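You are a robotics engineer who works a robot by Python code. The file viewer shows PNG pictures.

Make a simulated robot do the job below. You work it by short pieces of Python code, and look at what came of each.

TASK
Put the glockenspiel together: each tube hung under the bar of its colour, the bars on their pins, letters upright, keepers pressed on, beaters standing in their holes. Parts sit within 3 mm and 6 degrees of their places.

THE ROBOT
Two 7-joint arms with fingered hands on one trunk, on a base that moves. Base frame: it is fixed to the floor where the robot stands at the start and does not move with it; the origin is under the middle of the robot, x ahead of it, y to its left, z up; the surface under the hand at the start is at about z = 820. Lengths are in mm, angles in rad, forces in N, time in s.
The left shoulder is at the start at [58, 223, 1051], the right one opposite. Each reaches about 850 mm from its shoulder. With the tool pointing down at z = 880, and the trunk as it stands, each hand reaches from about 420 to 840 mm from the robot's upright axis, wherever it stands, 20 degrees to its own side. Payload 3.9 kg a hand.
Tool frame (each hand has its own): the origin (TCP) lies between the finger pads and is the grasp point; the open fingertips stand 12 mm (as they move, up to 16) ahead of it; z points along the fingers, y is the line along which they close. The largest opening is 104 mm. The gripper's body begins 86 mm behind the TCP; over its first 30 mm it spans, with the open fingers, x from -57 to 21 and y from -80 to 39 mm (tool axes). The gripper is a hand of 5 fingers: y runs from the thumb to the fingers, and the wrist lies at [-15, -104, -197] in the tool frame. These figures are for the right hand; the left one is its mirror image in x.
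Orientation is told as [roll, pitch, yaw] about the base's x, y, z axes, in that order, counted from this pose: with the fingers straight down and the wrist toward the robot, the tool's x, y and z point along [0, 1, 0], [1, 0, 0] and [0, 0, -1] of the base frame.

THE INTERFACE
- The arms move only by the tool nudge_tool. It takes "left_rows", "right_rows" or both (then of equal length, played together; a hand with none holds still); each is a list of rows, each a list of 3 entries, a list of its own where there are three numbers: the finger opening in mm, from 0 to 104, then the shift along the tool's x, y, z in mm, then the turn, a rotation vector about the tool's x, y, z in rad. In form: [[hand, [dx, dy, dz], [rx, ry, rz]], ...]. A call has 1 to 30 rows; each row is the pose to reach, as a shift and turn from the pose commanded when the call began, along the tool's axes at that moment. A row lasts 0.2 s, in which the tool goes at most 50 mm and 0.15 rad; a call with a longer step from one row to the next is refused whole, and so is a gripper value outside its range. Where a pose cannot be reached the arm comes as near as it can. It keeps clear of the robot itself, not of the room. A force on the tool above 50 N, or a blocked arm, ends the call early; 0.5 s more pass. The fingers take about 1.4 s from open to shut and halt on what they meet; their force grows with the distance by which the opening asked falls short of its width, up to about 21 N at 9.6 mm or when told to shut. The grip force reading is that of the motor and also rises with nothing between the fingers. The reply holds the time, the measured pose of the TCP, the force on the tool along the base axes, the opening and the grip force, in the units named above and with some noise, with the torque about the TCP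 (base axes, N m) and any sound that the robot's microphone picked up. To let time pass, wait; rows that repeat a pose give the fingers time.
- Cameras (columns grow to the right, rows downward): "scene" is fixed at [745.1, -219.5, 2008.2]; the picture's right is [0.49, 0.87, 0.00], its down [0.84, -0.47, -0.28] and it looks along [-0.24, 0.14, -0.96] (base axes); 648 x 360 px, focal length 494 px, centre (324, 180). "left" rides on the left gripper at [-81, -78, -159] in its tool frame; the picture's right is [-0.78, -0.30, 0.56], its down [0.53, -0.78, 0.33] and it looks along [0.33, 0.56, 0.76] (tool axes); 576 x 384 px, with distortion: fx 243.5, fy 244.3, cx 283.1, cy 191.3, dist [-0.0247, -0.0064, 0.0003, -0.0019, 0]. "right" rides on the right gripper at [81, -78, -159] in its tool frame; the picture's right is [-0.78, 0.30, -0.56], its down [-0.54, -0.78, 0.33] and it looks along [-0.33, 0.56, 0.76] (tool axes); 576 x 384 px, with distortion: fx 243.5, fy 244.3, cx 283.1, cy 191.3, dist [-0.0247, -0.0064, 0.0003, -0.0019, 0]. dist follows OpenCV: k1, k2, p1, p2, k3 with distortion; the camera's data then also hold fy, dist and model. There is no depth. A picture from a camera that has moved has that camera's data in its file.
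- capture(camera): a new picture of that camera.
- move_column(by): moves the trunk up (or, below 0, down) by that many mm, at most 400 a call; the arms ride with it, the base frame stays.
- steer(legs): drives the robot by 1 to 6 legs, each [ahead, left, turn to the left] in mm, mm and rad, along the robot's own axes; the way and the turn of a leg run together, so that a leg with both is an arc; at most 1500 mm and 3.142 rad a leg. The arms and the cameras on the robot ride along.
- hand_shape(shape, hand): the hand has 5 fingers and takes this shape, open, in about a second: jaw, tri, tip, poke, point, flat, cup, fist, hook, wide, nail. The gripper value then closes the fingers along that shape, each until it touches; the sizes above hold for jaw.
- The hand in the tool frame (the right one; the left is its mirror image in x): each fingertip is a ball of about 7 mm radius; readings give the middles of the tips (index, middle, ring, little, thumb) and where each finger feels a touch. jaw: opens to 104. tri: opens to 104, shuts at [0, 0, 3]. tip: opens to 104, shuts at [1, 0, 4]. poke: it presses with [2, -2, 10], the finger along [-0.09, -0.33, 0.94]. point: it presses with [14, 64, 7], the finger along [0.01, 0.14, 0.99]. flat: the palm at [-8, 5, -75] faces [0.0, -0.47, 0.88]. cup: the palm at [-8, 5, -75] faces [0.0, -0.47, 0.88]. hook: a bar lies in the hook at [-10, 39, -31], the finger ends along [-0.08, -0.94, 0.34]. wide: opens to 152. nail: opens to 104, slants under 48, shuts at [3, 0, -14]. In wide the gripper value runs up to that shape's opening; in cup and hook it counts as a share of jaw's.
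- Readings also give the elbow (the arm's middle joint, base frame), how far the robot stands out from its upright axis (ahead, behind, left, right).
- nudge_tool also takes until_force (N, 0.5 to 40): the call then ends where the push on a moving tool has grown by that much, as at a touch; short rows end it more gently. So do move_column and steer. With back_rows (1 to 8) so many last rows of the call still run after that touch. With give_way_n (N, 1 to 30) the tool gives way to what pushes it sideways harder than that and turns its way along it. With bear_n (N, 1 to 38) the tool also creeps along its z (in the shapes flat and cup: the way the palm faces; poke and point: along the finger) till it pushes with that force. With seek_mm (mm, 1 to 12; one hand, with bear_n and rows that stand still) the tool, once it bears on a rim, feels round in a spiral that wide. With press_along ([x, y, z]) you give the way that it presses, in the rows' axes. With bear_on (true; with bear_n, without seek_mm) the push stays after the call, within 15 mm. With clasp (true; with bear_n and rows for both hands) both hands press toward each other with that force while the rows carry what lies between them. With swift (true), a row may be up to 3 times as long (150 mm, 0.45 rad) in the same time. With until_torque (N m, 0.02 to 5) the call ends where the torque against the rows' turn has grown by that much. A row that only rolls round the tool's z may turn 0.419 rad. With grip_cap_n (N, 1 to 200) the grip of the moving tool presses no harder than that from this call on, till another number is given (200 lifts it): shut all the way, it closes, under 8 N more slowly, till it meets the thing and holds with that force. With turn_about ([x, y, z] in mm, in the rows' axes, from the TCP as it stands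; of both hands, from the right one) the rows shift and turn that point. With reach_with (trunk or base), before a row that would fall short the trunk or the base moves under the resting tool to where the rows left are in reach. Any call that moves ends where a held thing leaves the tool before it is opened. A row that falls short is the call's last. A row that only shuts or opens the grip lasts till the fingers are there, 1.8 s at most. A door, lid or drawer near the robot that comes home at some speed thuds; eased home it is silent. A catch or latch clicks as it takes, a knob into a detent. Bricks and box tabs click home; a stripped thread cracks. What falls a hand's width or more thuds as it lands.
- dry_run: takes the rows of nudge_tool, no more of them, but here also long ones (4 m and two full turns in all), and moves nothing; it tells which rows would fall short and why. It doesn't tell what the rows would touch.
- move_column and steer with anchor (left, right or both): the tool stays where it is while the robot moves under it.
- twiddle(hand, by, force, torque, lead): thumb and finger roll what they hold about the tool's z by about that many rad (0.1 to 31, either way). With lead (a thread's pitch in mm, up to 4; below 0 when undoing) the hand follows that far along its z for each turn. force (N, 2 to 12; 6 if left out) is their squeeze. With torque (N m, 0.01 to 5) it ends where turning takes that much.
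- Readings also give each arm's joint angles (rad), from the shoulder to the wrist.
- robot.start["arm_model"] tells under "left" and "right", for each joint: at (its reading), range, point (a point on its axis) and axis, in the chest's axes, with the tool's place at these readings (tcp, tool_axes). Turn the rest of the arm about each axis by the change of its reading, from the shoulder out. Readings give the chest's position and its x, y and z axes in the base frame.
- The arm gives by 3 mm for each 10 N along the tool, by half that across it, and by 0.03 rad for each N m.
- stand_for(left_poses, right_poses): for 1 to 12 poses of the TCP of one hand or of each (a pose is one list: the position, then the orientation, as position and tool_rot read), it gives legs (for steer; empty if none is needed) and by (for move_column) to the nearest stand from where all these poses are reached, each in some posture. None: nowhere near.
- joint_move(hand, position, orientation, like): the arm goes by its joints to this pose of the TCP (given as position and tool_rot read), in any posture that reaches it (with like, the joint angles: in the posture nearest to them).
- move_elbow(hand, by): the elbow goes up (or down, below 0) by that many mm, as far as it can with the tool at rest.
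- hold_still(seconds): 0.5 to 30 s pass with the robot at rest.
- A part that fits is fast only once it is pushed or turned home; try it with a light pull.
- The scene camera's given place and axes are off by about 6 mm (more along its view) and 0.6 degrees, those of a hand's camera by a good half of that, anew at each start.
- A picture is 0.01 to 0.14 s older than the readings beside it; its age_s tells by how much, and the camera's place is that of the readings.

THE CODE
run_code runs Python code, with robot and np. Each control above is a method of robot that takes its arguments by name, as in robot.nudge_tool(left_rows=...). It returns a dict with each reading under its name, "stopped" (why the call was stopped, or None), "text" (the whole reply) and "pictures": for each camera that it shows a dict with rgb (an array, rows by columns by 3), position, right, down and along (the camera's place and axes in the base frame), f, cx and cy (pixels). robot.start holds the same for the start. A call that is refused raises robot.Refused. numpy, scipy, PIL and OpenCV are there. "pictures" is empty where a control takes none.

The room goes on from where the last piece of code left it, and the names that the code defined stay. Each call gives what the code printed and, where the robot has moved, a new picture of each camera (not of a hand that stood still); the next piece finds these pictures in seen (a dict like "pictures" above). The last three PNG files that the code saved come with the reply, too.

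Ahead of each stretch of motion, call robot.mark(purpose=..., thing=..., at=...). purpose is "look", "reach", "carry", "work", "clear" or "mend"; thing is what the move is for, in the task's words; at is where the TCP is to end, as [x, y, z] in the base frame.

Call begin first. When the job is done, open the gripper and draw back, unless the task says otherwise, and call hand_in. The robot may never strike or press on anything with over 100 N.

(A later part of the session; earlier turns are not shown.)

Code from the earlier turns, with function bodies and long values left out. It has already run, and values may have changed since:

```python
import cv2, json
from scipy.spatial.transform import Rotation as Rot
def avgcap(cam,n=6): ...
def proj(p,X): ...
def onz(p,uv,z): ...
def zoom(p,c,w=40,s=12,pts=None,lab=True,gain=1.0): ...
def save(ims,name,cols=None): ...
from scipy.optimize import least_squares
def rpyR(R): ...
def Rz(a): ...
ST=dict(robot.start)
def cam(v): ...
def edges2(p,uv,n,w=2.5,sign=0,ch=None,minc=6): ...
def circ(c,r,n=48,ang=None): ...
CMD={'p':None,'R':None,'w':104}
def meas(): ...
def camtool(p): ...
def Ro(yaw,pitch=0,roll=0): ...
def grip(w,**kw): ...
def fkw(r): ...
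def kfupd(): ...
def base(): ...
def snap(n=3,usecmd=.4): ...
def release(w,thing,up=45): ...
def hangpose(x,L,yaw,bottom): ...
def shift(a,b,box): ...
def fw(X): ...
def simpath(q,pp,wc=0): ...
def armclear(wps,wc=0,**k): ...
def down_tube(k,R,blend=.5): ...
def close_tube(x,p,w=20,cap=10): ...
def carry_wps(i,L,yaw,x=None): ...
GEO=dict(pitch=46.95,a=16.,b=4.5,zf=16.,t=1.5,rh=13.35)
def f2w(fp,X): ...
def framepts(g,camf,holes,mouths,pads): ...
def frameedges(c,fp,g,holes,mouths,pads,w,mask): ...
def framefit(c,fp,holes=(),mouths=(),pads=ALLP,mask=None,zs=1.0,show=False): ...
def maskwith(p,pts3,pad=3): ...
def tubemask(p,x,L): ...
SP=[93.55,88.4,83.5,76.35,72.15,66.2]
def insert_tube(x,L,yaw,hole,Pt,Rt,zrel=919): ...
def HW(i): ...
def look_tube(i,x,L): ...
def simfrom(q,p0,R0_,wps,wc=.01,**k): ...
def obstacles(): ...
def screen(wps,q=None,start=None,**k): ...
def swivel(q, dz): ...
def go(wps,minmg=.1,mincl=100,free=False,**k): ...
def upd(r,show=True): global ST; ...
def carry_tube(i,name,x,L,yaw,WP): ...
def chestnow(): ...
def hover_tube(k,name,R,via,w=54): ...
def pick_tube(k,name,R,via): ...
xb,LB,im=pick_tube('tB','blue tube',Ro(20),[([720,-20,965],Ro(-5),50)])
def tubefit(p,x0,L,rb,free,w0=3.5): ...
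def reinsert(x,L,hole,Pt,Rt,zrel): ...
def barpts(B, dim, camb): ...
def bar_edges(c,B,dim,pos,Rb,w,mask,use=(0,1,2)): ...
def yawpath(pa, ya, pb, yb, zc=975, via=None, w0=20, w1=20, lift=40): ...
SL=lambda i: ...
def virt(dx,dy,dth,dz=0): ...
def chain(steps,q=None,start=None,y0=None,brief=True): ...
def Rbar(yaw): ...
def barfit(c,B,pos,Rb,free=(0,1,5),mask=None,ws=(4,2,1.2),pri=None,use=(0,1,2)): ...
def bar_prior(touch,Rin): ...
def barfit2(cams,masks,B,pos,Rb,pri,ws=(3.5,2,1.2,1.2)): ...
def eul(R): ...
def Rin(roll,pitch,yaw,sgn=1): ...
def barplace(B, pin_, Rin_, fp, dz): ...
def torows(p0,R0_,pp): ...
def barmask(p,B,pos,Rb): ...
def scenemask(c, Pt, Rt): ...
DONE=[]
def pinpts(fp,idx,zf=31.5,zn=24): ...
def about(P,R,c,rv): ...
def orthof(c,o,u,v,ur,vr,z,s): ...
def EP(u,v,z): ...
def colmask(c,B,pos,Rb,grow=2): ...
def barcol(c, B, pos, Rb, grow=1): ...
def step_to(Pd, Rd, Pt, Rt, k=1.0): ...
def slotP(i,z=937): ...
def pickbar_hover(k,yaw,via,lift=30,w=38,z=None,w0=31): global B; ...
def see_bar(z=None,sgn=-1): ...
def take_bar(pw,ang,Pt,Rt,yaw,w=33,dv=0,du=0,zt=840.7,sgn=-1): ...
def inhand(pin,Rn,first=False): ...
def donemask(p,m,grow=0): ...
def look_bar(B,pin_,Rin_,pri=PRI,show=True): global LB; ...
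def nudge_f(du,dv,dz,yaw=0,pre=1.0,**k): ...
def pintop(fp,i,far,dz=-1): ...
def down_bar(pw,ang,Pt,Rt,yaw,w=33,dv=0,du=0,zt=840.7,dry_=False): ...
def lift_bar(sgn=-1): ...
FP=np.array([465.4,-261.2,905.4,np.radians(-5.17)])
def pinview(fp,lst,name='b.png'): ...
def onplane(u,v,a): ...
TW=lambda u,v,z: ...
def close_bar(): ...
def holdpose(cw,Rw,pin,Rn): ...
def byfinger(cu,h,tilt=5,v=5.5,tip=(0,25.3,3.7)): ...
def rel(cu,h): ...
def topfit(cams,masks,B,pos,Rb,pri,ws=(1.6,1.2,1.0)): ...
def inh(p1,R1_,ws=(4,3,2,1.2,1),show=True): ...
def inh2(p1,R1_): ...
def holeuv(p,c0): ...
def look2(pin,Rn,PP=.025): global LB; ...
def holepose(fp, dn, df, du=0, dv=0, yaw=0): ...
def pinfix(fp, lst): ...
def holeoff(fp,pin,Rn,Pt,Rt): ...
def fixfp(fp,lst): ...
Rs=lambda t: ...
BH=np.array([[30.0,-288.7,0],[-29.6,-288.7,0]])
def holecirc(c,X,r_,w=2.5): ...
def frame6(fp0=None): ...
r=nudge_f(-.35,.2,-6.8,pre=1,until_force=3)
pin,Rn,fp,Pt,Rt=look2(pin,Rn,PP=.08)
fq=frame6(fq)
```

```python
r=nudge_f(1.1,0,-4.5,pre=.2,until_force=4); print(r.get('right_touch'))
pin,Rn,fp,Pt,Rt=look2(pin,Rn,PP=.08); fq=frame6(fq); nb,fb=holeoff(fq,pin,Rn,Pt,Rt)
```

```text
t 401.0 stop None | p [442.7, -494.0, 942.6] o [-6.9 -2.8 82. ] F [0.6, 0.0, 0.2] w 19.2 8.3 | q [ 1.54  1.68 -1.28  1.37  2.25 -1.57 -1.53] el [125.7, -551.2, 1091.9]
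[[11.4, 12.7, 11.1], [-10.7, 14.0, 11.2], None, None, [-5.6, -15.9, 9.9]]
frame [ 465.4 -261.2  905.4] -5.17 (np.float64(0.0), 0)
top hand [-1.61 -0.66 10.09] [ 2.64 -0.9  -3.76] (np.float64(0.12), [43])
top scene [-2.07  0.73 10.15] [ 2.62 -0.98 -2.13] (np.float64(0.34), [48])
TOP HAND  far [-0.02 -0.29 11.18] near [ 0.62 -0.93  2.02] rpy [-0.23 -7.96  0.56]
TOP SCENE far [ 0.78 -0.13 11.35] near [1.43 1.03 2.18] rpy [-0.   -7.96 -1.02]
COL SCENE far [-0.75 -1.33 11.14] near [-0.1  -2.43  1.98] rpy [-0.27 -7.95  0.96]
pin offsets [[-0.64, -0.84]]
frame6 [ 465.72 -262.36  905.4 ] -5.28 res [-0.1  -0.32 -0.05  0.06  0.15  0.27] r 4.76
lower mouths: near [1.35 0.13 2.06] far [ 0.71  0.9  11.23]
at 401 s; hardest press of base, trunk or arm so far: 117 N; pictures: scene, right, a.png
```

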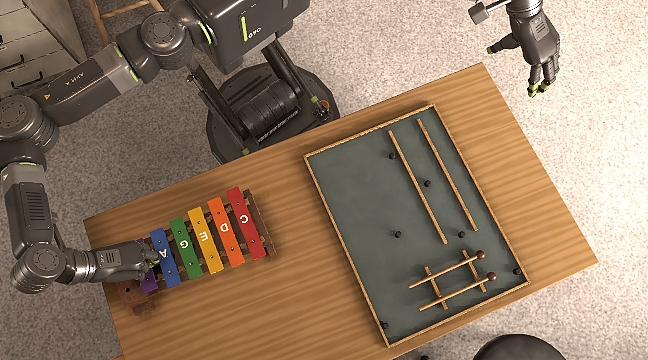

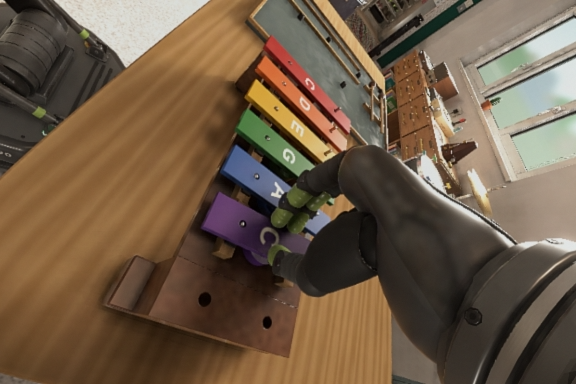

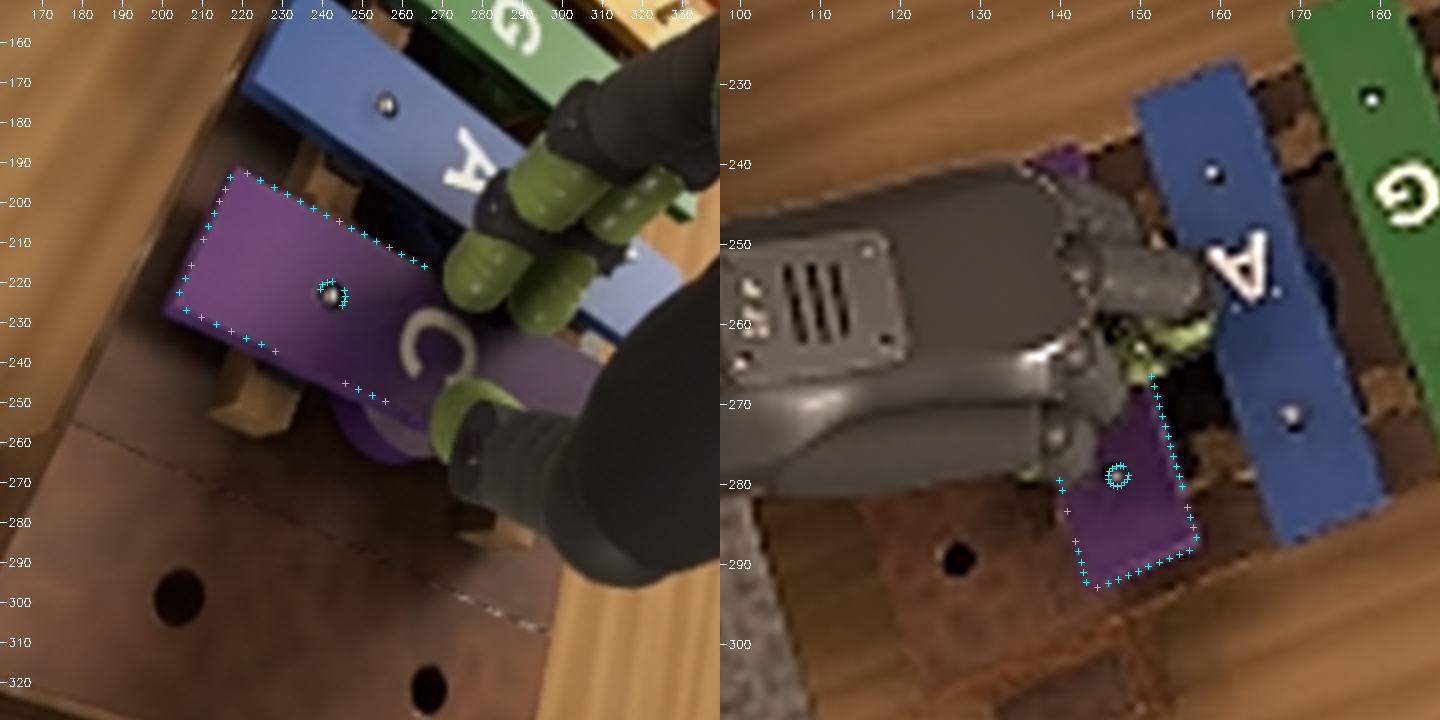

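```python
cw,Rw=holepose(fq,1.0,2.5,du=.9,dv=.1,yaw=.6); Pd,Rd=holdpose(cw,Rw,pin,Rn); Pc,Rc=step_to(Pd,Rd,Pt,Rt)
r=go([(Pc,Rc,15)],vmax=1.8,wmax=.035,until_force=3)
p0,R0_=release(27,'purple C bar',up=35); DONE.append('c')
KP={'k1':(646.6,43.4),'k2':(720.8,176.7),'k3':(573.3,173.4),'k4':(469.3,134.6),'k5':(812,-90),'k6':(858,243)}
def farpin(i,z=0): q=f2w(FP,[SP[i-1]/2,-GEO['pitch']*(i-1),0])[0]; q[2]=z; return q
OBZ=38
def trykeeper(q,p_,y_,k,yp,slot,yq):
    a=np.r_[KP[k],842.]; b=farpin(slot,938.)
    s1=screen(yawpath(p_,y_,a+[0,0,25],yp,zc=978,lift=30)+[(a,Ro(yp),20)],q=q,start=(p_,Ro(y_)))
    s2=screen(yawpath(a,yp,b+[0,0,28],yq,zc=975,lift=30)+[(b,Ro(yq),20)],q=s1['q'],start=(a,Ro(yp)))
    return s1,s2,b
fm=lambda s:'%d/%d/%.2f(j%d)%s'%(s['elbow'],s['link'],s['mg'],s['j'],'' if s['err']<.5 else 'X')
for k in KP:
    for yp in (-5,30,60):
        s1,s2,b=trykeeper(ST['right_joint angles'],p0,82,k,yp,3,yp); print(k,yp,fm(s1),fm(s2))
```

```text
t 402.3 stop None | p [442.0, -494.0, 938.3] o [-0.2 -2.5 81.6] F [1.9, -0.7, 1.2] w 18.8 8.2 | q [ 1.53  1.61 -1.26  1.28  2.22 -1.67 -1.48] el [144.2, -549.9, 1086.8]
t 403.3 stop None | p [442.7, -493.8, 938.0] o [-0.2 -2.4 81.6] F [-0.4, 0.3, 0.1] w 28.3 0.1 | q [ 1.53  1.61 -1.26  1.28  2.22 -1.67 -1.48] el [144.2, -549.9, 1086.8]
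k1 -5 118/118/0.28(j6) 127/127/0.42(j4)
k1 30 115/112/0.28(j6) 125/123/0.61(j4)
k1 60 110/107/0.28(j6) 120/118/0.71(j6)
k2 -5 166/166/0.00(j2)X 231/247/0.00(j1)X
k2 30 159/159/0.00(j4)X 185/185/0.00(j4)X
k2 60 159/159/0.00(j4)X 165/165/0.00(j4)X
k3 -5 151/151/0.28(j6) 165/165/0.30(j6)
k3 30 139/139/0.28(j6) 145/145/0.52(j4)
k3 60 127/127/0.28(j6) 134/134/0.57(j2)
k4 -5 139/139/0.25(j6) 149/149/0.18(j6)
k4 30 109/109/0.28(j6) 118/118/0.38(j4)
k4 60 105/105/0.28(j6) 115/115/0.54(j4)
k5 -5 141/141/0.09(j4)X 152/152/0.33(j4)X
k5 30 124/118/0.23(j4)X 135/130/0.24(j4)X
k5 60 118/106/0.09(j4)X 127/116/0.00(j2)X
k6 -5 174/174/0.00(j4)X 206/185/0.00(j2)X
k6 30 172/172/0.20(j4)X 62/175/0.00(j2)X
k6 60 163/163/0.16(j4)X 165/165/0.27(j2)X
at 403 s; hardest press of base, trunk or arm so far: 117 N; pictures: scene, right
```

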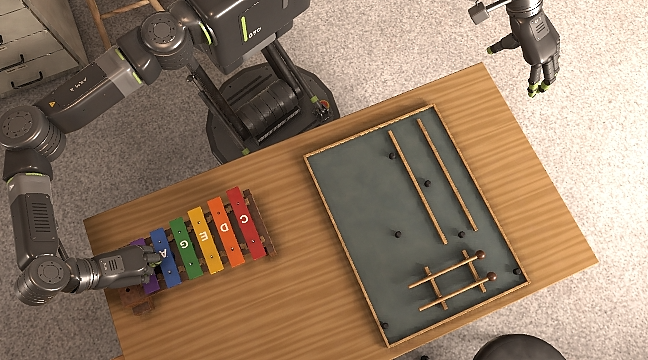

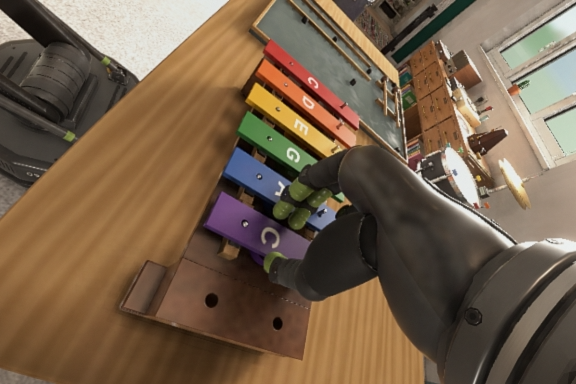

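```python
RX=-.05
def keeper_hover(k,yaw,via=None,lift=34,w=26,w0=None,zh=866):
    p0,R0_=base(); y0=np.degrees(rpyR(R0_)[2]); Pe=np.r_[KP[k],zh]; w0=CMD['w'] if w0 is None else w0
    wp=yawpath(p0,y0,Pe+[0,0,24],yaw,via=via,zc=978,w0=w0,w1=w,lift=lift); wp[0]=(wp[0][0],R0_,w0); wp[-1]=(wp[-1][0],Rbar(yaw),w); wp+=[(Pe,Rbar(yaw),w)]
    return wp
wp=keeper_hover('k1',40,via=[560,-190,972],w=24); print(screen(wp))
robot.mark(purpose='reach',thing='keeper',at=[647,43,842])
r=go(wp,rad=18,hold=1)
p=snap(6); Pt,Rt=p['tool']; c=cam(p); s=cam(avgcap('scene',8)); S_B=s
q=proj(c,np.array([[*KP['k1'],830],[*KP['k1'],845]]))
save([zoom(p,q.mean(0),22,20,pts=q,gain=1.8),zoom(s,proj(s,slotP(4))[0],73,6)],'a.png')
```

```text
{'elbow': 122, 'link': 120, 'mg': np.float64(0.28), 'j': 6, 'err': np.float64(0.0), 'q': array([ 1.57,  0.45, -1.45,  1.28,  1.19, -0.95,  0.4 ]), 'el': array([ 394., -289., 1050.])}
t 407.8 stop None | p [647.9, 42.2, 868.2] o [ 0.2 -2.9 39.7] F [0.8, 0.0, 0.2] w 24.6 0.0 | q [ 1.58  0.47 -1.46  1.31  1.2  -0.95  0.42] el [396.9, -294.9, 1055.6]
at 408 s; hardest press of base, trunk or arm so far: 117 N; pictures: scene, right, a.png
```

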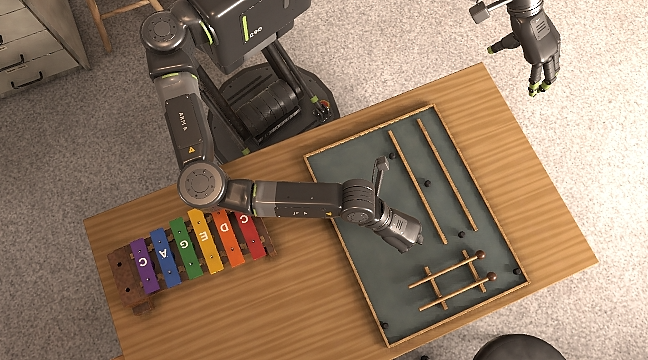

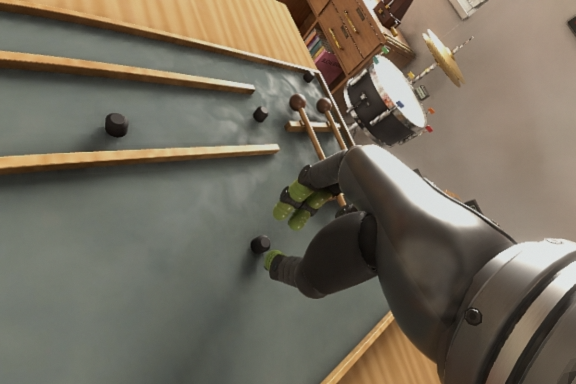

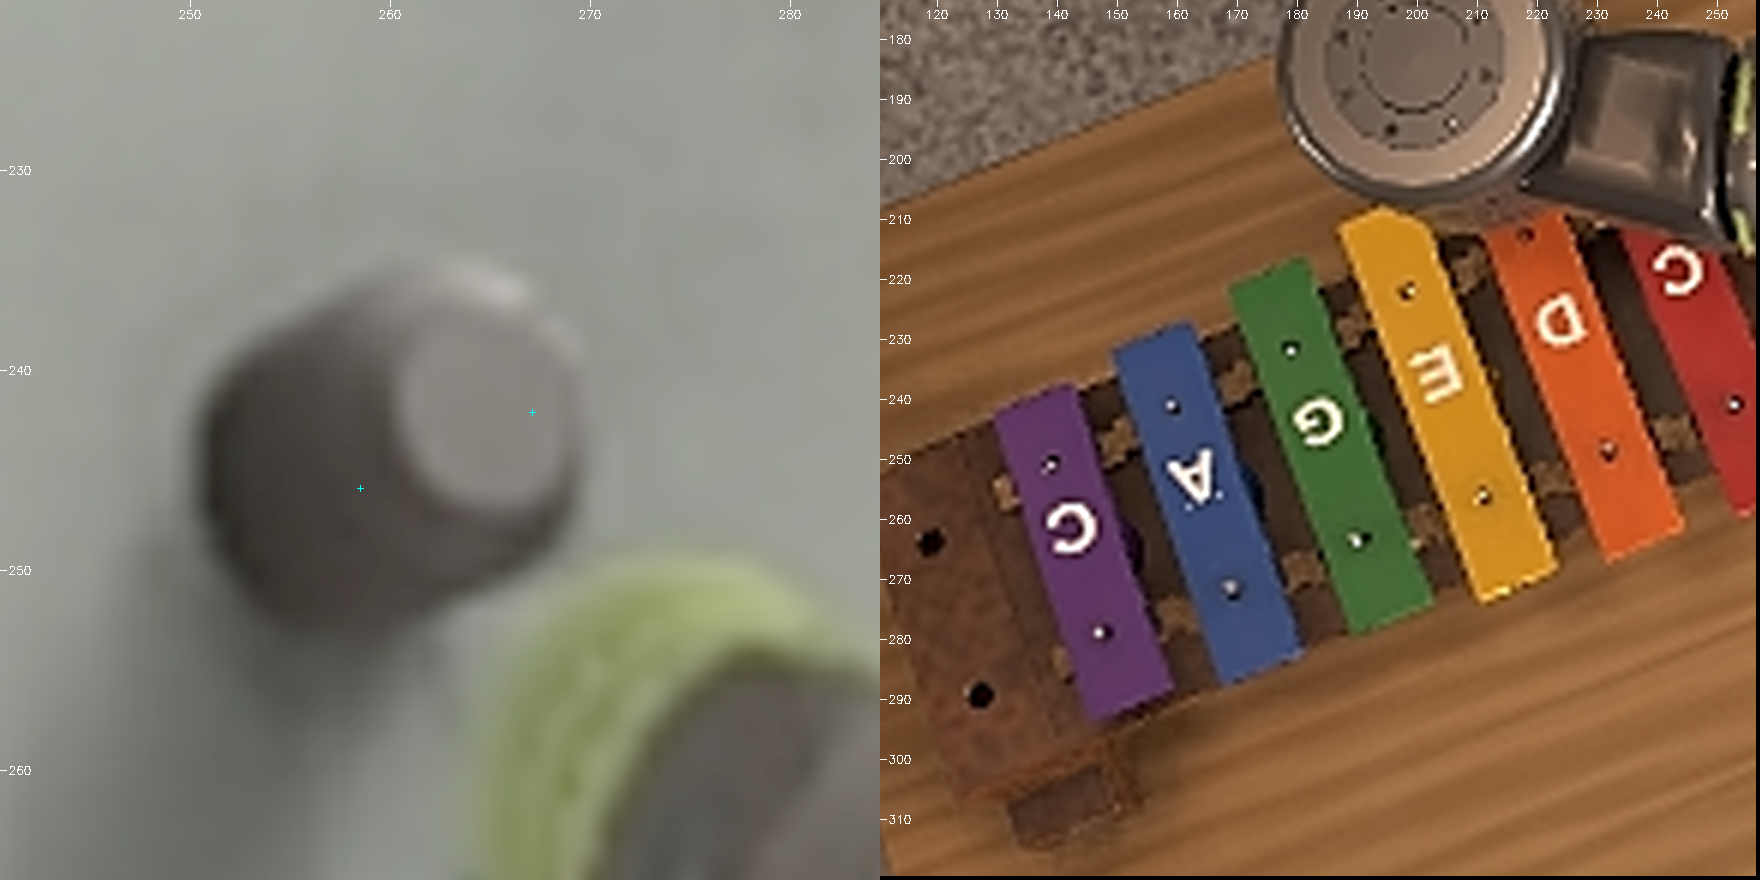

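```python
KD=np.array([7.0,4.3,15.,11.])  # radius, top radius, height, height of the straight side
def kpts(KD,camb):
    R_,Rt_,H,Hc=KD; a0=np.arctan2(camb[1],camb[0]); dl=np.arccos(R_/np.hypot(*camb[:2])); P=[];N=[];T=[];S=[]
    for a in a0+np.linspace(-1,1,15)*(dl-.12):
        n_=np.array([np.cos(a),np.sin(a),0]); P.append(R_*n_); N.append(n_); T.append(np.cross(n_,[0,0,1.])); S.append(0)
    for sg in (1,-1):
        n_=np.array([np.cos(a0+sg*dl),np.sin(a0+sg*dl),0])
        for z in np.linspace(1.5,Hc-1,6): P.append(R_*n_+[0,0,z]); N.append(n_); T.append(np.array([0,0,1.])); S.append(1)
    for a in a0+np.linspace(-1,1,17)*1.9:
        n_=np.array([np.cos(a),np.sin(a),0]); P.append(Rt_*n_+[0,0,H]); N.append(n_); T.append(np.cross(n_,[0,0,1.])); S.append(2)
    return np.array(P),np.array(N),np.array(T),np.array(S)
def kfit(c,pos,Rk,free=(0,1),dim=(),ws=(3,2,1.2,1),mask=None,use=(0,1,2),pri=None,KD_=None):
    kd=(KD if KD_ is None else KD_).copy(); x=np.zeros(10); free=list(free)+[6+i for i in dim]
    pose=lambda x:(pos+Rk@x[:3],Rk@Rot.from_rotvec(x[3:6]).as_matrix(),kd+x[6:])
    for w in ws:
        p_,R_,k_=pose(x); camb=(c['position']-p_)@R_; P,N,T,S=kpts(k_,camb); Pw=P@R_.T+p_; uv=proj(c,Pw); t_=proj(c,Pw+.1*T@R_.T)-uv; t_/=np.linalg.norm(t_,axis=1,keepdims=True); nn=np.c_[t_[:,1],-t_[:,0]]; nn*=np.sign(((proj(c,Pw+.1*N@R_.T)-uv)*nn).sum(1))[:,None]
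        e_=uv.copy(); ok=np.zeros(len(P),bool); m_=S<2; e_[m_],_,ok[m_]=edges2(c,uv[m_],nn[m_],w,1,None,2); m_=S==2; e_[m_],_,ok[m_]=edges2(c,uv[m_],nn[m_],w,-1,None,1.5)
        ok&=np.isin(S,use)
        if mask is not None: q=uv.round().astype(int); ok&=mask[q[:,1],q[:,0]]==0
        def f(y):
            z=x.copy(); z[free]=y; p_,R_,k_=pose(z); res=((proj(c,kpts(k_,camb)[0]@R_.T+p_)-e_)*nn).sum(1)[ok]
            return res if pri is None else np.r_[res,(z[:6]/pri)*.3]
        sol=least_squares(f,x[free],loss='soft_l1',f_scale=.2); x[free]=sol.x
    p_,R_,k_=pose(x); return p_,R_,k_,(round(np.median(abs(sol.fun)),2),int(ok.sum())),proj(c,kpts(k_,camb)[0]@R_.T+p_)[ok]
k0=onz(c,np.array([257.2,245.7]),830)[0]
kp,_,kd,e,uv=kfit(c,k0,np.eye(3),dim=(0,1,2),KD_=np.array([7,4.3,13.5,10.])); print(kp,kd,e)
ims=[zoom(p,q.mean(0),22,16,pts=uv,gain=1.8)]
for k in ('k3','k2'):
    kp_,_,kd_,e,uv=kfit(c,np.r_[KP[k],830],np.eye(3),dim=(0,1,2),KD_=kd,ws=(4,3,2,1.2,1)); print(k,kp_,kd_,e); ims.append(zoom(p,uv.mean(0),22,16,pts=uv,gain=1.8))
save(ims,'a.png')
```

```text
[645.53491844  44.27758908 830.        ] [ 7.25382451  4.07687213 13.11036002 10.        ] (np.float64(0.07), 42)
k3 [572.97313013 173.17452223 830.        ] [ 7.29955836  4.39309051 13.41905461 10.        ] (np.float64(0.11), 41)
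k2 [718.34671753 176.44053259 830.        ] [ 7.16893445  4.12698053 13.56161708 10.        ] (np.float64(0.04), 44)
at 408 s; hardest press of base, trunk or arm so far: 117 N; pictures: none, as the robot has not moved
```

```python
import inspect
p=snap(3); s=avgcap('scene',3)
from PIL import Image
Image.fromarray(p['rgb'].astype(np.uint8)).resize((1152,768),Image.LANCZOS).save('a.png')
Image.fromarray(s['rgb'].astype(np.uint8)).resize((1296,720),Image.LANCZOS).save('b.png')
print(p['tool'], base(), ST['right_fingertips'])
```

```text
(array([646.92201048,  42.58238668, 868.07362072]), array([[-0.64131941,  0.7663639 ,  0.03736021],
       [ 0.76727045,  0.64040723,  0.03427313],
       [ 0.00233994,  0.05064541, -0.99871396]])) (array([646.70390588,  43.1361737 , 866.66911298]), array([[-6.42314364e-01,  7.65499344e-01,  3.79869938e-02],
       [ 7.66440923e-01,  6.41475837e-01,  3.28186409e-02],
       [ 7.54909455e-04,  5.01946711e-02, -9.98739168e-01]])) [[9.1, 19.2, 4.4], [-8.8, 18.9, 2.8], [-25.0, -6.5, -55.4], [-35.6, -9.1, -61.4], [0.4, -20.8, 2.9]]
at 408 s; hardest press of base, trunk or arm so far: 117 N; pictures: a.png, b.png
```

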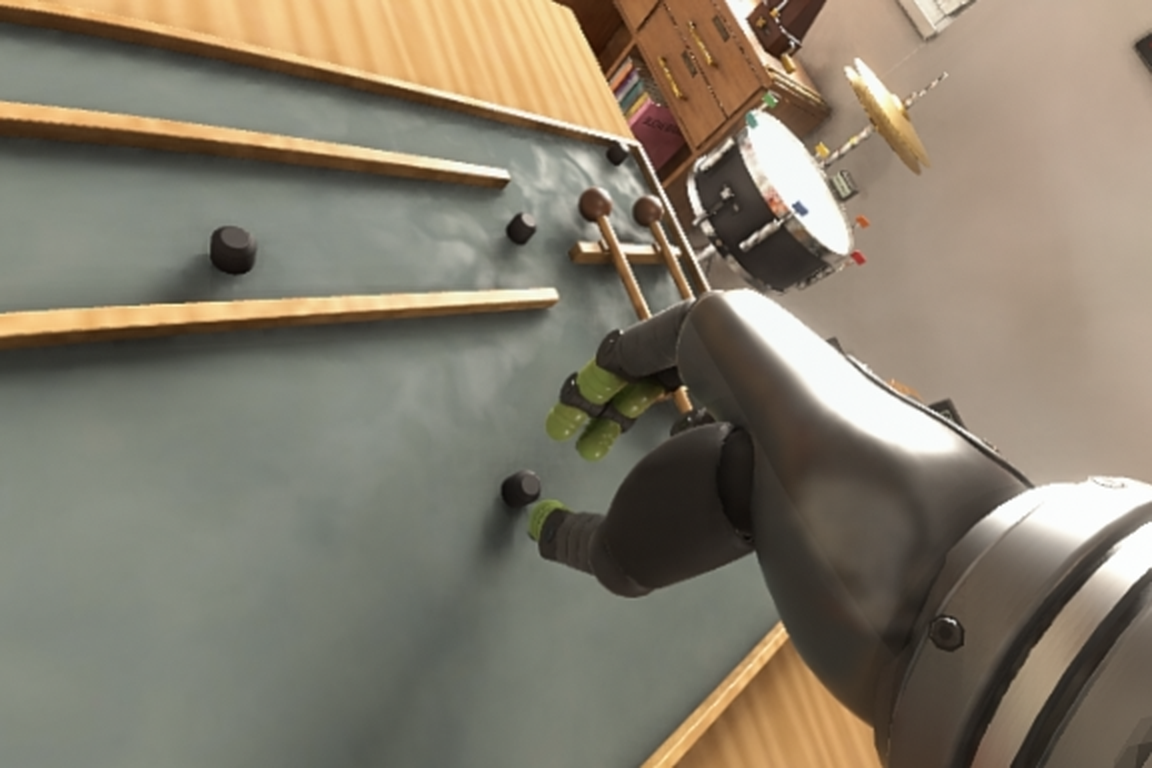

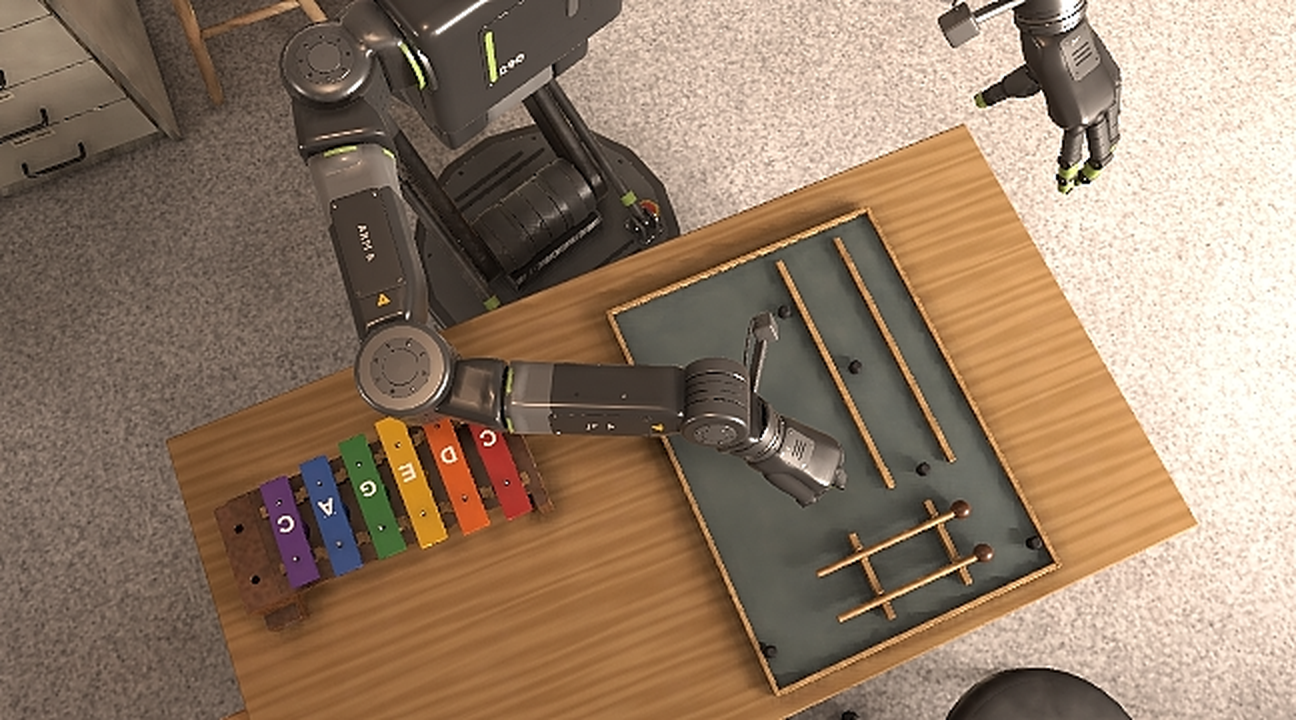

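```python
KD=kd.copy()
Pt,Rt=p['tool']; c=cam(p)
kp,_,_,e,uv=kfit(c,kp,np.eye(3)); print(kp,e)
Rd=Rbar(40); Pd=kp-Rd@np.array([0.2,1.2,11.6]); print(Pd)
Pc,Rc=step_to(Pd,Rd,Pt,Rt); print(Pc)
robot.mark(purpose='reach',thing='keeper',at=Pc.round().tolist())
r=go([(Pc+[0,0,6],Rc,22)],vmax=14); r=go([(Pc,Rc,22)],vmax=4,until_force=2.5)
p=snap(3); print(p['tool'][0],Pd); Pt,Rt=p['tool']; c=cam(p)
kp2,_,_,e,uv=kfit(c,kp,np.eye(3),use=(0,1,2)); print(kp2,e,(kp2-Pt)@Rt); print(ST['right_fingertips'],r.get('right_touch'))
save(zoom(p,proj(c,kp)[0],40,10,pts=uv,gain=1.5),'a.png')
```

```text
[645.52368779  44.2696825  830.        ] (np.float64(0.07), 42)
[644.29002013  42.97343097 841.52552802]
[644.07191554  43.52721798 840.12102028]
t 408.8 stop None | p [645.9, 43.4, 847.7] o [ 0.2 -2.9 39.7] F [0.1, -0.2, -0.1] w 21.6 0.0 | q [ 1.54  0.46 -1.47  1.31  1.16 -0.92  0.43] el [394.3, -292.8, 1039.9]
t 410.6 stop stopped in row 4 (right hand): the force on the tool changed by as much as was asked; the commanded pose now lies on the row's line, as far along as the tool got | p [644.1, 42.9, 840.4] o [ 0.2 -2.8 39.8] F [-0.2, 0.1, 0.5] w 23.0 0.0 | q [ 1.53  0.46 -1.47  1.31  1.16 -0.91  0.43] el [391.7, -292.6, 1038.4]
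[643.73547315  42.926686   840.54753558] [644.29002013  42.97343097 841.52552802]
[645.29072743  43.46665912 830.        ] (np.float64(0.13), 37) [-0.60717435  1.02381613 10.60867727]
[[9.8, 18.2, 3.7], [-9.1, 17.6, 4.0], [-25.0, -6.5, -55.4], [-35.6, -8.4, -60.5], [-0.3, -18.8, 3.0]] [None, None, None, None, [3.7, -22.0, 12.0]]
at 411 s; hardest press of base, trunk or arm so far: 117 N; pictures: scene, right, a.png
```

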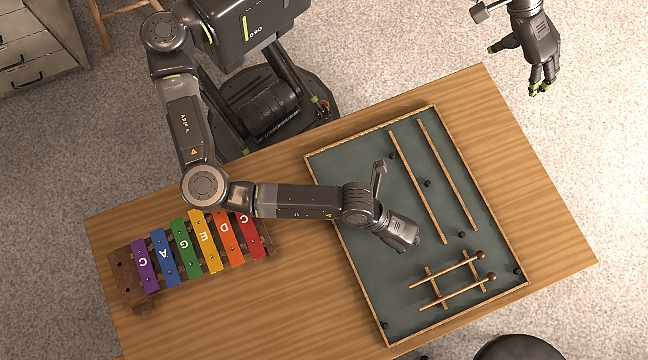

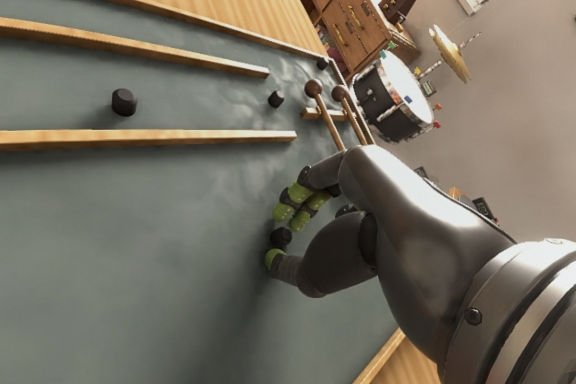

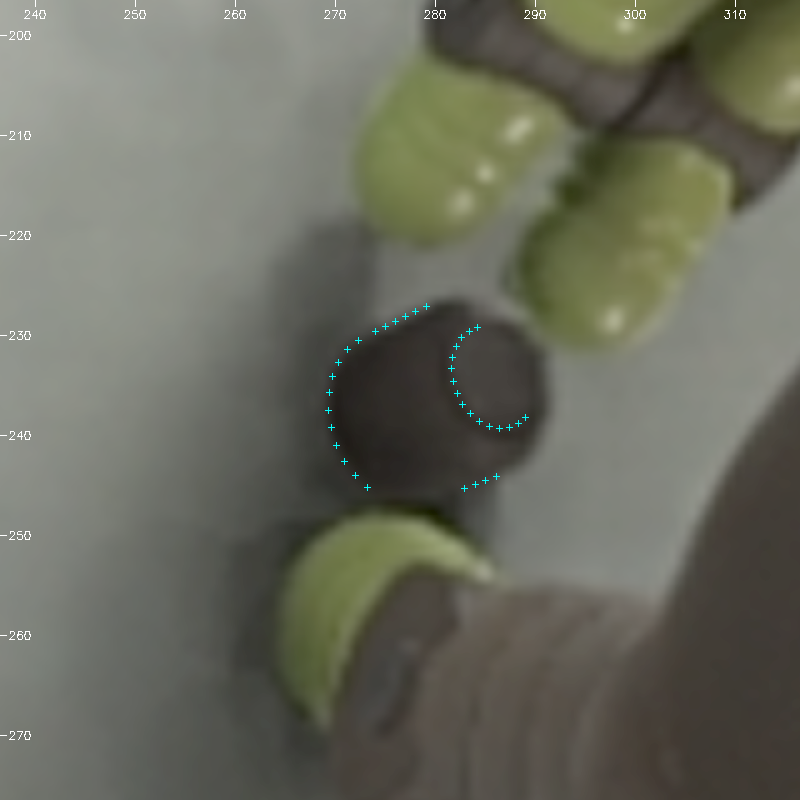

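```python
p0,R0_=base(); print(p0)
p1=p0+[0,0,0.9]
r=upd(robot.nudge_tool(right_rows=torows(p0,R0_,[(p1,R0_,17)]),grip_cap_n=7)); CMD['p'],CMD['R'],CMD['w']=p1,R0_,17
r=grip(0,grip_cap_n=7); print(r.get('right_touch'))
p=snap(3); Pt,Rt=p['tool']; c=cam(p); print(Pt)
kp2,_,_,e,uv=kfit(c,kp,np.eye(3),use=(0,1,2)); print(kp2,e,(kp2-Pt)@Rt)
save(zoom(p,proj(c,kp)[0],40,10,pts=uv,gain=1.5),'a.png')
```

```text
[643.73547315  42.926686   840.54753558]
t 411.5 stop None | p [647.4, 43.9, 842.8] o [ 0.2 -2.9 39.8] F [0.5, -0.4, -1.5] w 16.9 4.4 | q [ 1.53  0.46 -1.46  1.3   1.16 -0.91  0.42] el [392.7, -290.5, 1040.7]
t 412.2 stop None | p [647.5, 43.8, 842.7] o [ 0.2 -2.9 39.8] F [-0.6, -0.5, -0.9] w 12.6 7.3 | q [ 1.53  0.46 -1.46  1.3   1.16 -0.91  0.42] el [392.7, -290.5, 1040.7]
   tips [[9.3, 13.6, 2.4], [-9.3, 10.4, 2.7], [-25.2, -6.2, -64.9], [-36.9, -5.9, -70.1], [1.2, -10.0, 2.0]]
[[5.8, 8.1, 2.4], [-4.9, 8.2, 2.8], None, None, [1.8, -3.9, 3.2]]
[645.78966511  43.33680163 842.33229062]
[648.02840661  45.78449186 830.        ] (np.float64(0.28), 34) [ 0.41086072  2.6593042  12.48390314]
at 412 s; hardest press of base, trunk or arm so far: 117 N; pictures: scene, right, a.png
```

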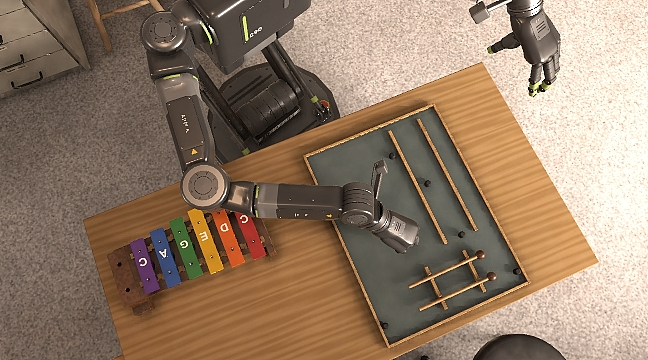

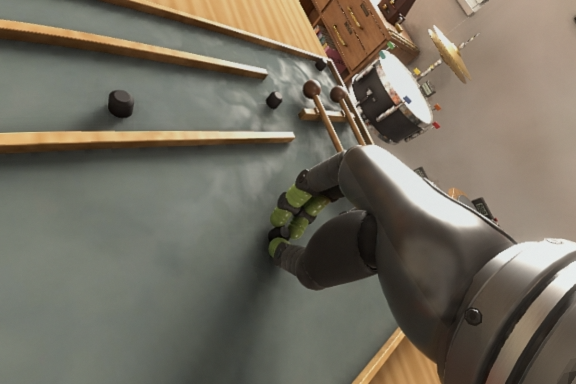

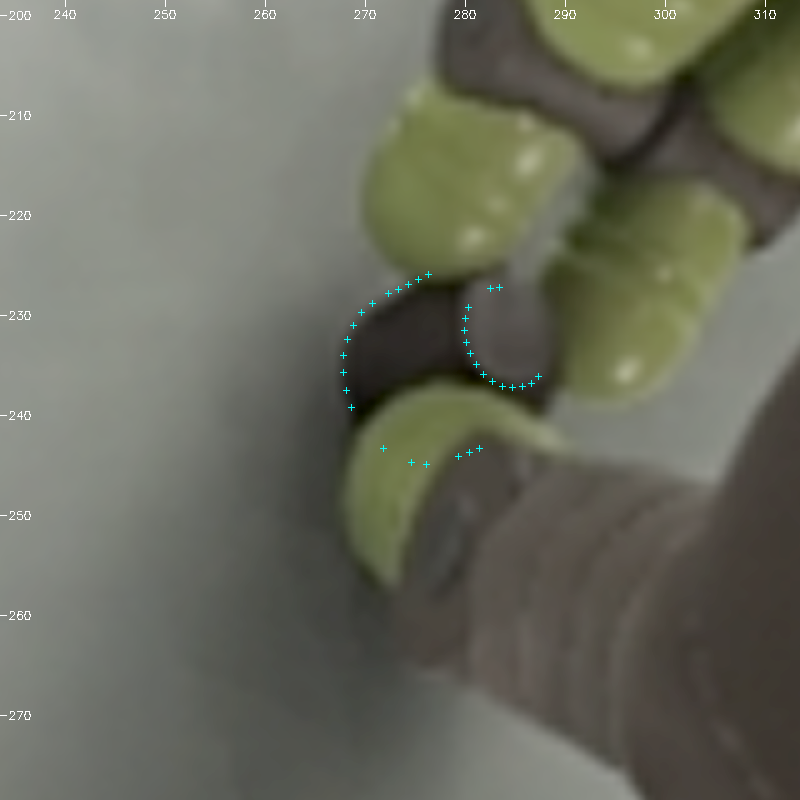

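```python
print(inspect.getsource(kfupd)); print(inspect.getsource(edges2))
def gmask(p,d=2):
    im=p['rgb'].astype(float); m=((im[...,1]-im[...,2])>.33*im[...,1])&(im[...,1]>im[...,0]*.98)&(im[...,1]>22)
    m[:185]=0; m[275:]=0; m[:,:255]=0; m[:,325:]=0
    return cv2.dilate(m.astype(np.uint8),cv2.getStructuringElement(cv2.MORPH_ELLIPSE,(2*d+1,2*d+1)))
CMD['p']=None
tips=[];tch=[];PP=[]
for i in range(8):
    r=robot.capture(camera='right'); tips.append(r['right_fingertips']); tch.append([t for t in r['right_touch'] if t is not None]); PP.append(r['right_position']+r['right_force'])
print(np.mean(tips,0).round(2),np.std(tips,0).round(2)[0],np.mean(tch,0).round(2),np.mean(PP,0).round(2),np.std(PP,0).round(2))
p=snap(6); Pt,Rt=p['tool']; c=cam(p); print(Pt,p['raw'][0])
M=gmask(p)
for free in ((0,1),(0,1,3,4)):
    kp2,Rk,_,e,uv=kfit(c,np.r_[kp2[:2],830],np.eye(3),free=free,mask=M,ws=(2,1.5,1.2,1)); print(kp2,e,(kp2-Pt)@Rt,np.degrees(Rot.from_matrix(Rk).as_rotvec()))
    if len(free)==2: uv0=uv; kb=(kp2-Pt)@Rt
q=dict(p); q['rgb']=np.where(M[...,None]>0,p['rgb']//2,p['rgb'])
save([zoom(p,proj(c,kp2)[0],25,12,pts=uv0,gain=1.5),zoom(q,proj(c,kp2)[0],25,12,pts=uv,gain=1.5)],'a.png')
for yq in (0,20,40,60):
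    b=farpin(6,953.); s=screen(yawpath(Pt,40,b+[0,0,20],yq,zc=975,lift=30)+[(b,Ro(yq),20)]); print(yq,fm(s),b)
```

```text
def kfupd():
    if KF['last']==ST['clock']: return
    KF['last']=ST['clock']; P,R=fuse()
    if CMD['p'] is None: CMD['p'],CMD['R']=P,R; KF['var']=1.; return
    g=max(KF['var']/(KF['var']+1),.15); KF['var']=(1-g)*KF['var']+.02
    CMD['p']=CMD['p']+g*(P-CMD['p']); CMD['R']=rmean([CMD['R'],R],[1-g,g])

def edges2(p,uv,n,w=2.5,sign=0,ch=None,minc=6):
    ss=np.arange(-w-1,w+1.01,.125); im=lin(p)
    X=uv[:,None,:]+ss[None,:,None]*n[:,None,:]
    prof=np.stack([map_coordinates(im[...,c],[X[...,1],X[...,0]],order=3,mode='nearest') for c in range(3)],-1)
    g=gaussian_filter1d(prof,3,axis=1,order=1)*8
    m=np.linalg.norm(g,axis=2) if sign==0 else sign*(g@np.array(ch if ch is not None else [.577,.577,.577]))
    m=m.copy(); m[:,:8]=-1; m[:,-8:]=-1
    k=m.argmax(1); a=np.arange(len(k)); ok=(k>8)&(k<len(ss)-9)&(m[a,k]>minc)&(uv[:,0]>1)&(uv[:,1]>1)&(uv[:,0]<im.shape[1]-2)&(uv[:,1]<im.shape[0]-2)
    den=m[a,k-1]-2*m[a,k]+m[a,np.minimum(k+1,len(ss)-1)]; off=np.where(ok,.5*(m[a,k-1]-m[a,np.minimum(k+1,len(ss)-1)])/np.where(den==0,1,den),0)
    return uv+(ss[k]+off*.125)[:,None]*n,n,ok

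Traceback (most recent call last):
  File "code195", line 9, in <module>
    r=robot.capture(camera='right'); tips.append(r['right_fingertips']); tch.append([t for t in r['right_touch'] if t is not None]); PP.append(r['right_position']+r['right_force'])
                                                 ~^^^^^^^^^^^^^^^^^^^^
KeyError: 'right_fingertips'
at 412 s; hardest press of base, trunk or arm so far: 117 N; pictures: none, as the robot has not moved
```

```python
print(r.keys())
p=snap(6); Pt,Rt=p['tool']; c=cam(p); print(Pt,p['raw'][0],camtool(p)[0],meas()[0],fkw(ST)[0])
M=gmask(p)
for free in ((0,1),(0,1,3,4)):
    kp2,Rk,_,e,uv=kfit(c,np.r_[kp2[:2],830],np.eye(3),free=free,mask=M,ws=(2,1.5,1.2,1)); print(kp2,e,(kp2-Pt)@Rt,np.degrees(Rot.from_matrix(Rk).as_rotvec()))
    if len(free)==2: uv0=uv; kb=(kp2-Pt)@Rt
q=dict(p); q['rgb']=np.where(M[...,None]>0,p['rgb']//2,p['rgb'])
save([zoom(p,proj(c,kp2)[0],25,12,pts=uv0,gain=1.5),zoom(q,proj(c,kp2)[0],25,12,pts=uv,gain=1.5)],'a.png')
for yq in (0,20,40,60):
    b=farpin(6,953.); s=screen(yawpath(Pt,40,b+[0,0,20],yq,zc=975,lift=30)+[(b,Ro(yq),20)]); print(yq,fm(s),b)
```

```text
dict_keys(['stopped', 'text', 'taken', 'pictures'])
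[646.3032131   43.43933053 842.55347939] [646.3032131   43.43933053 842.55347939] [646.3032131   43.43933053 842.55347939] [647.5  43.8 842.7] [645.74192495  43.50621808 843.77598584]
[648.30149777  45.54915613 830.        ] (np.float64(0.14), 13) [ 0.30326337  2.24206242 12.68524883] [0. 0. 0.]
[648.02515022  45.3687687  830.        ] (np.float64(0.06), 17) [ 0.34153725  1.91469797 12.66865928] [-3.27496615  2.73273419  0.        ]
0 125/123/0.58(j4) [ 477.315611   -496.82978845  953.        ]
20 125/123/0.66(j4) [ 477.315611   -496.82978845  953.        ]
40 125/123/0.70(j6) [ 477.315611   -496.82978845  953.        ]
60 125/123/0.49(j6) [ 477.315611   -496.82978845  953.        ]
at 412 s; hardest press of base, trunk or arm so far: 117 N; pictures: a.png
```

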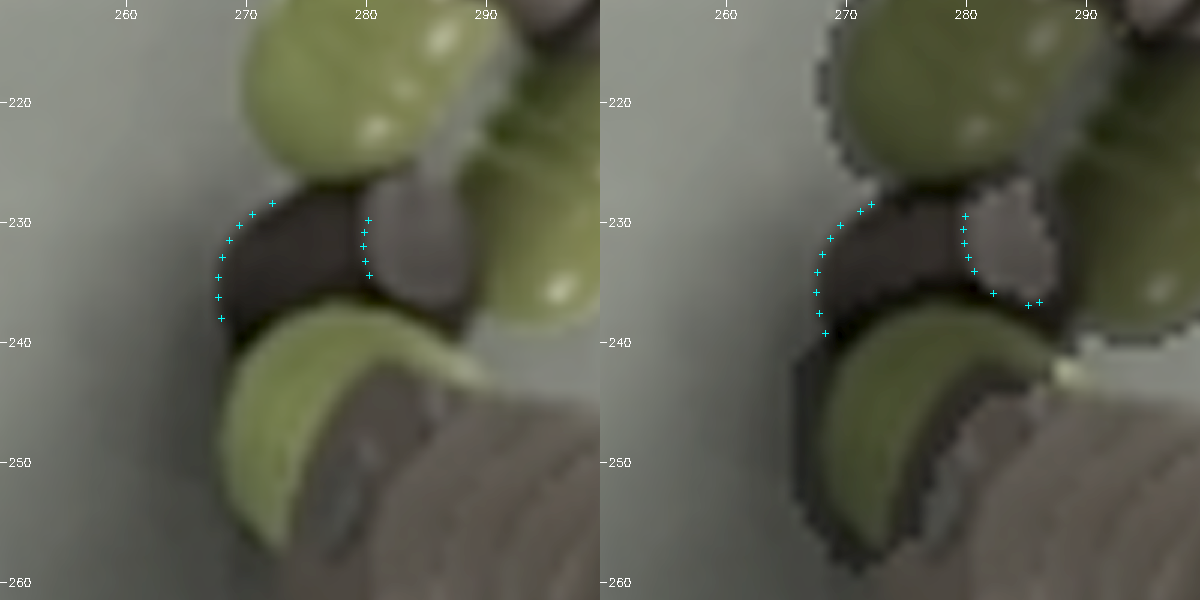

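```python
KB=kb.copy(); KR=Rt.T.copy()   # base centre in the tool, keeper axes in the tool
def keeper_carry(slot,yq,via,zb=945,lift=26):
    p0,R0_=base(); y0=np.degrees(rpyR(R0_)[2]); Rq=Rbar(yq); Pe=farpin(slot,zb)-Rq@KB
    wp=yawpath(p0,y0,Pe+[0,0,18],yq,via=via,w0=0,w1=0,lift=lift)
    wp=[(a,R@Rot.from_euler('x',RX).as_matrix(),0) for a,R,w in wp]+[(Pe,Rq,0)]
    return wp,Pe
wp,Pe=keeper_carry(6,40,[585,-160,980]); print([w[0].round() for w in wp],fm(screen(wp)))
robot.mark(purpose='carry',thing='keeper',at=Pe.round().tolist())
p0,R0_=base(); r=go([(p0+[0,0,16],R0_,0)],vmax=8); print(r['right_touch'])
if sum(t is not None for t in r['right_touch'])>=2:
    r=go(wp,vmax=36); print(r['right_touch'],r['right_fingertips'])
p=snap(5); LB['p']=p; Pt,Rt=p['tool']; c=cam(p)
kw=Pt+Rt@KB; print(kw,farpin(6,926))
save([zoom(p,proj(c,kw)[0],40,8,pts=proj(c,np.array([farpin(6,926),farpin(6,937),kw])),gain=1.3)],'a.png')
```

```text
[array([646.,  43., 869.]), array([616., -58., 958.]), array([ 585., -160.,  980.]), array([ 530., -329.,  979.]), array([ 475., -499.,  976.]), array([ 475., -499.,  958.])] 122/120/0.72(j4)
t 413.5 stop None | p [647.4, 43.6, 857.7] o [ 0.2 -2.9 39.8] F [0.2, -0.5, 0.3] w 12.1 6.9 | q [ 1.56  0.46 -1.45  1.31  1.17 -0.94  0.42] el [393.6, -291.1, 1046.4]
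[[6.5, 7.8, 3.6], [-5.2, 6.5, 3.2], None, None, [0.4, -4.1, 2.8]]
t 418.6 stop None | p [478.6, -499.5, 957.9] o [-0.3 -2.8 40.3] F [-0.2, 0.7, -0.3] w 12.1 7.1 | q [ 1.54  1.75 -1.22  1.51  2.06 -1.25 -0.78] el [106.8, -553.0, 1094.5]
[[5.7, 8.5, 2.4], [-5.4, 7.1, 3.8], None, None, [1.0, -3.8, 3.6]] [[7.7, 13.0, 3.1], [-9.0, 9.6, 3.0], [-25.2, -3.8, -66.3], [-37.3, -4.8, -70.6], [1.2, -10.0, 2.0]]
[ 478.676334   -497.52374626  944.96796233] [ 477.315611   -496.82978845  926.        ]
at 419 s; hardest press of base, trunk or arm so far: 117 N; pictures: scene, right, a.png
```

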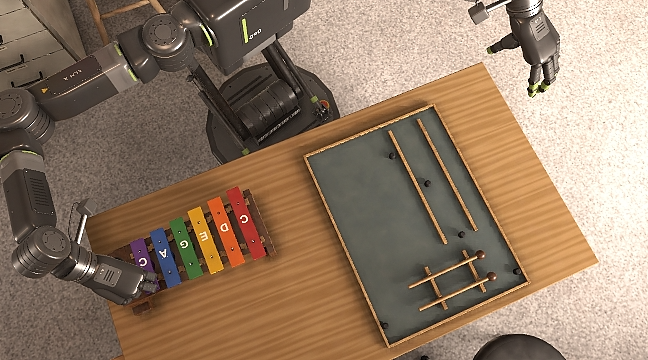

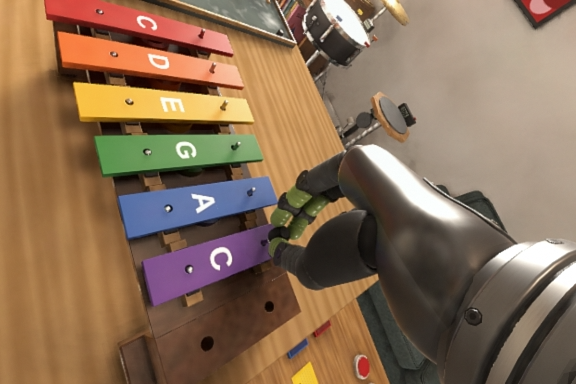

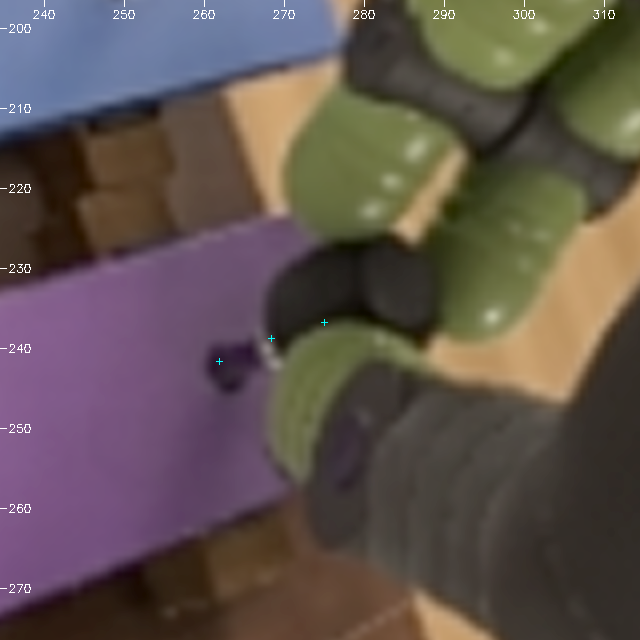

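```python
p=snap(8); LB['p']=p; Pt,Rt=p['tool']; c=cam(p)
f6=frame6(); 
pinfix(f6,((6,0),(5,0),(4,0),(5,1),(4,1),(3,1)))
pinview(f6,((6,0),(6,1),(5,1),(4,1)))
M=gmask(p); kw,Rk,_,e,uv=kfit(c,Pt+Rt@KB,Rt@KR,free=(0,1),mask=M,ws=(2,1.5,1.2,1)); print((kw-Pt)@Rt,KB,e)
kw2,Rk,_,e,uv2=kfit(c,kw,Rt@KR,free=(0,1,3,4),mask=M,ws=(2,1.5,1.2,1)); print((kw2-Pt)@Rt,e,np.degrees(Rot.from_matrix(Rk).as_rotvec()))
def pinsil(c,X,z0,z1,r=2):
    d=c['position']-X; n=np.array([-d[1],d[0],0]); n/=np.linalg.norm(n); zs=np.linspace(z0,z1,5)
    return np.array([np.r_[X[:2],z]+s*r*n for s in (1,-1) for z in zs])
X=pintop(f6,6,1); print(X,(kw-X)@Rz(FP[3]))
pts=np.r_[proj(c,pinsil(c,X,926,935)),uv]
save([zoom(p,proj(c,X)[0],16,20,pts=pts,gain=1.6),zoom(p,proj(c,pintop(f6,5,1))[0],16,20,pts=proj(c,pinsil(c,pintop(f6,5,1),926,935)),gain=1.3)],'a.png')
```

```text
pin offsets [[0.65, -0.37]]
frame6 [ 465.73 -261.6   905.4 ] -5.21 res [-0.06 -0.07  0.17  0.04 -0.12  0.03] r 4.85
pin offsets [[0.22, -0.44], [0.42, -0.02], [0.1, 0.07], [1.32, 0.91], [2.05, 1.35], [2.31, 2.41]]
[ 0.33408961  2.4681741  12.6968846 ] [ 0.30326337  2.24206242 12.68524883] (np.float64(0.3), 17)
[ 0.38313922  1.99638371 12.67295719] (np.float64(0.08), 18) [-2.902118    2.4794111   0.40634042]
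[ 477.46806402 -497.24243601  935.9       ] [1.36577784 0.01153038 9.06725241]
at 419 s; hardest press of base, trunk or arm so far: 117 N; pictures: b.png, a.png
```

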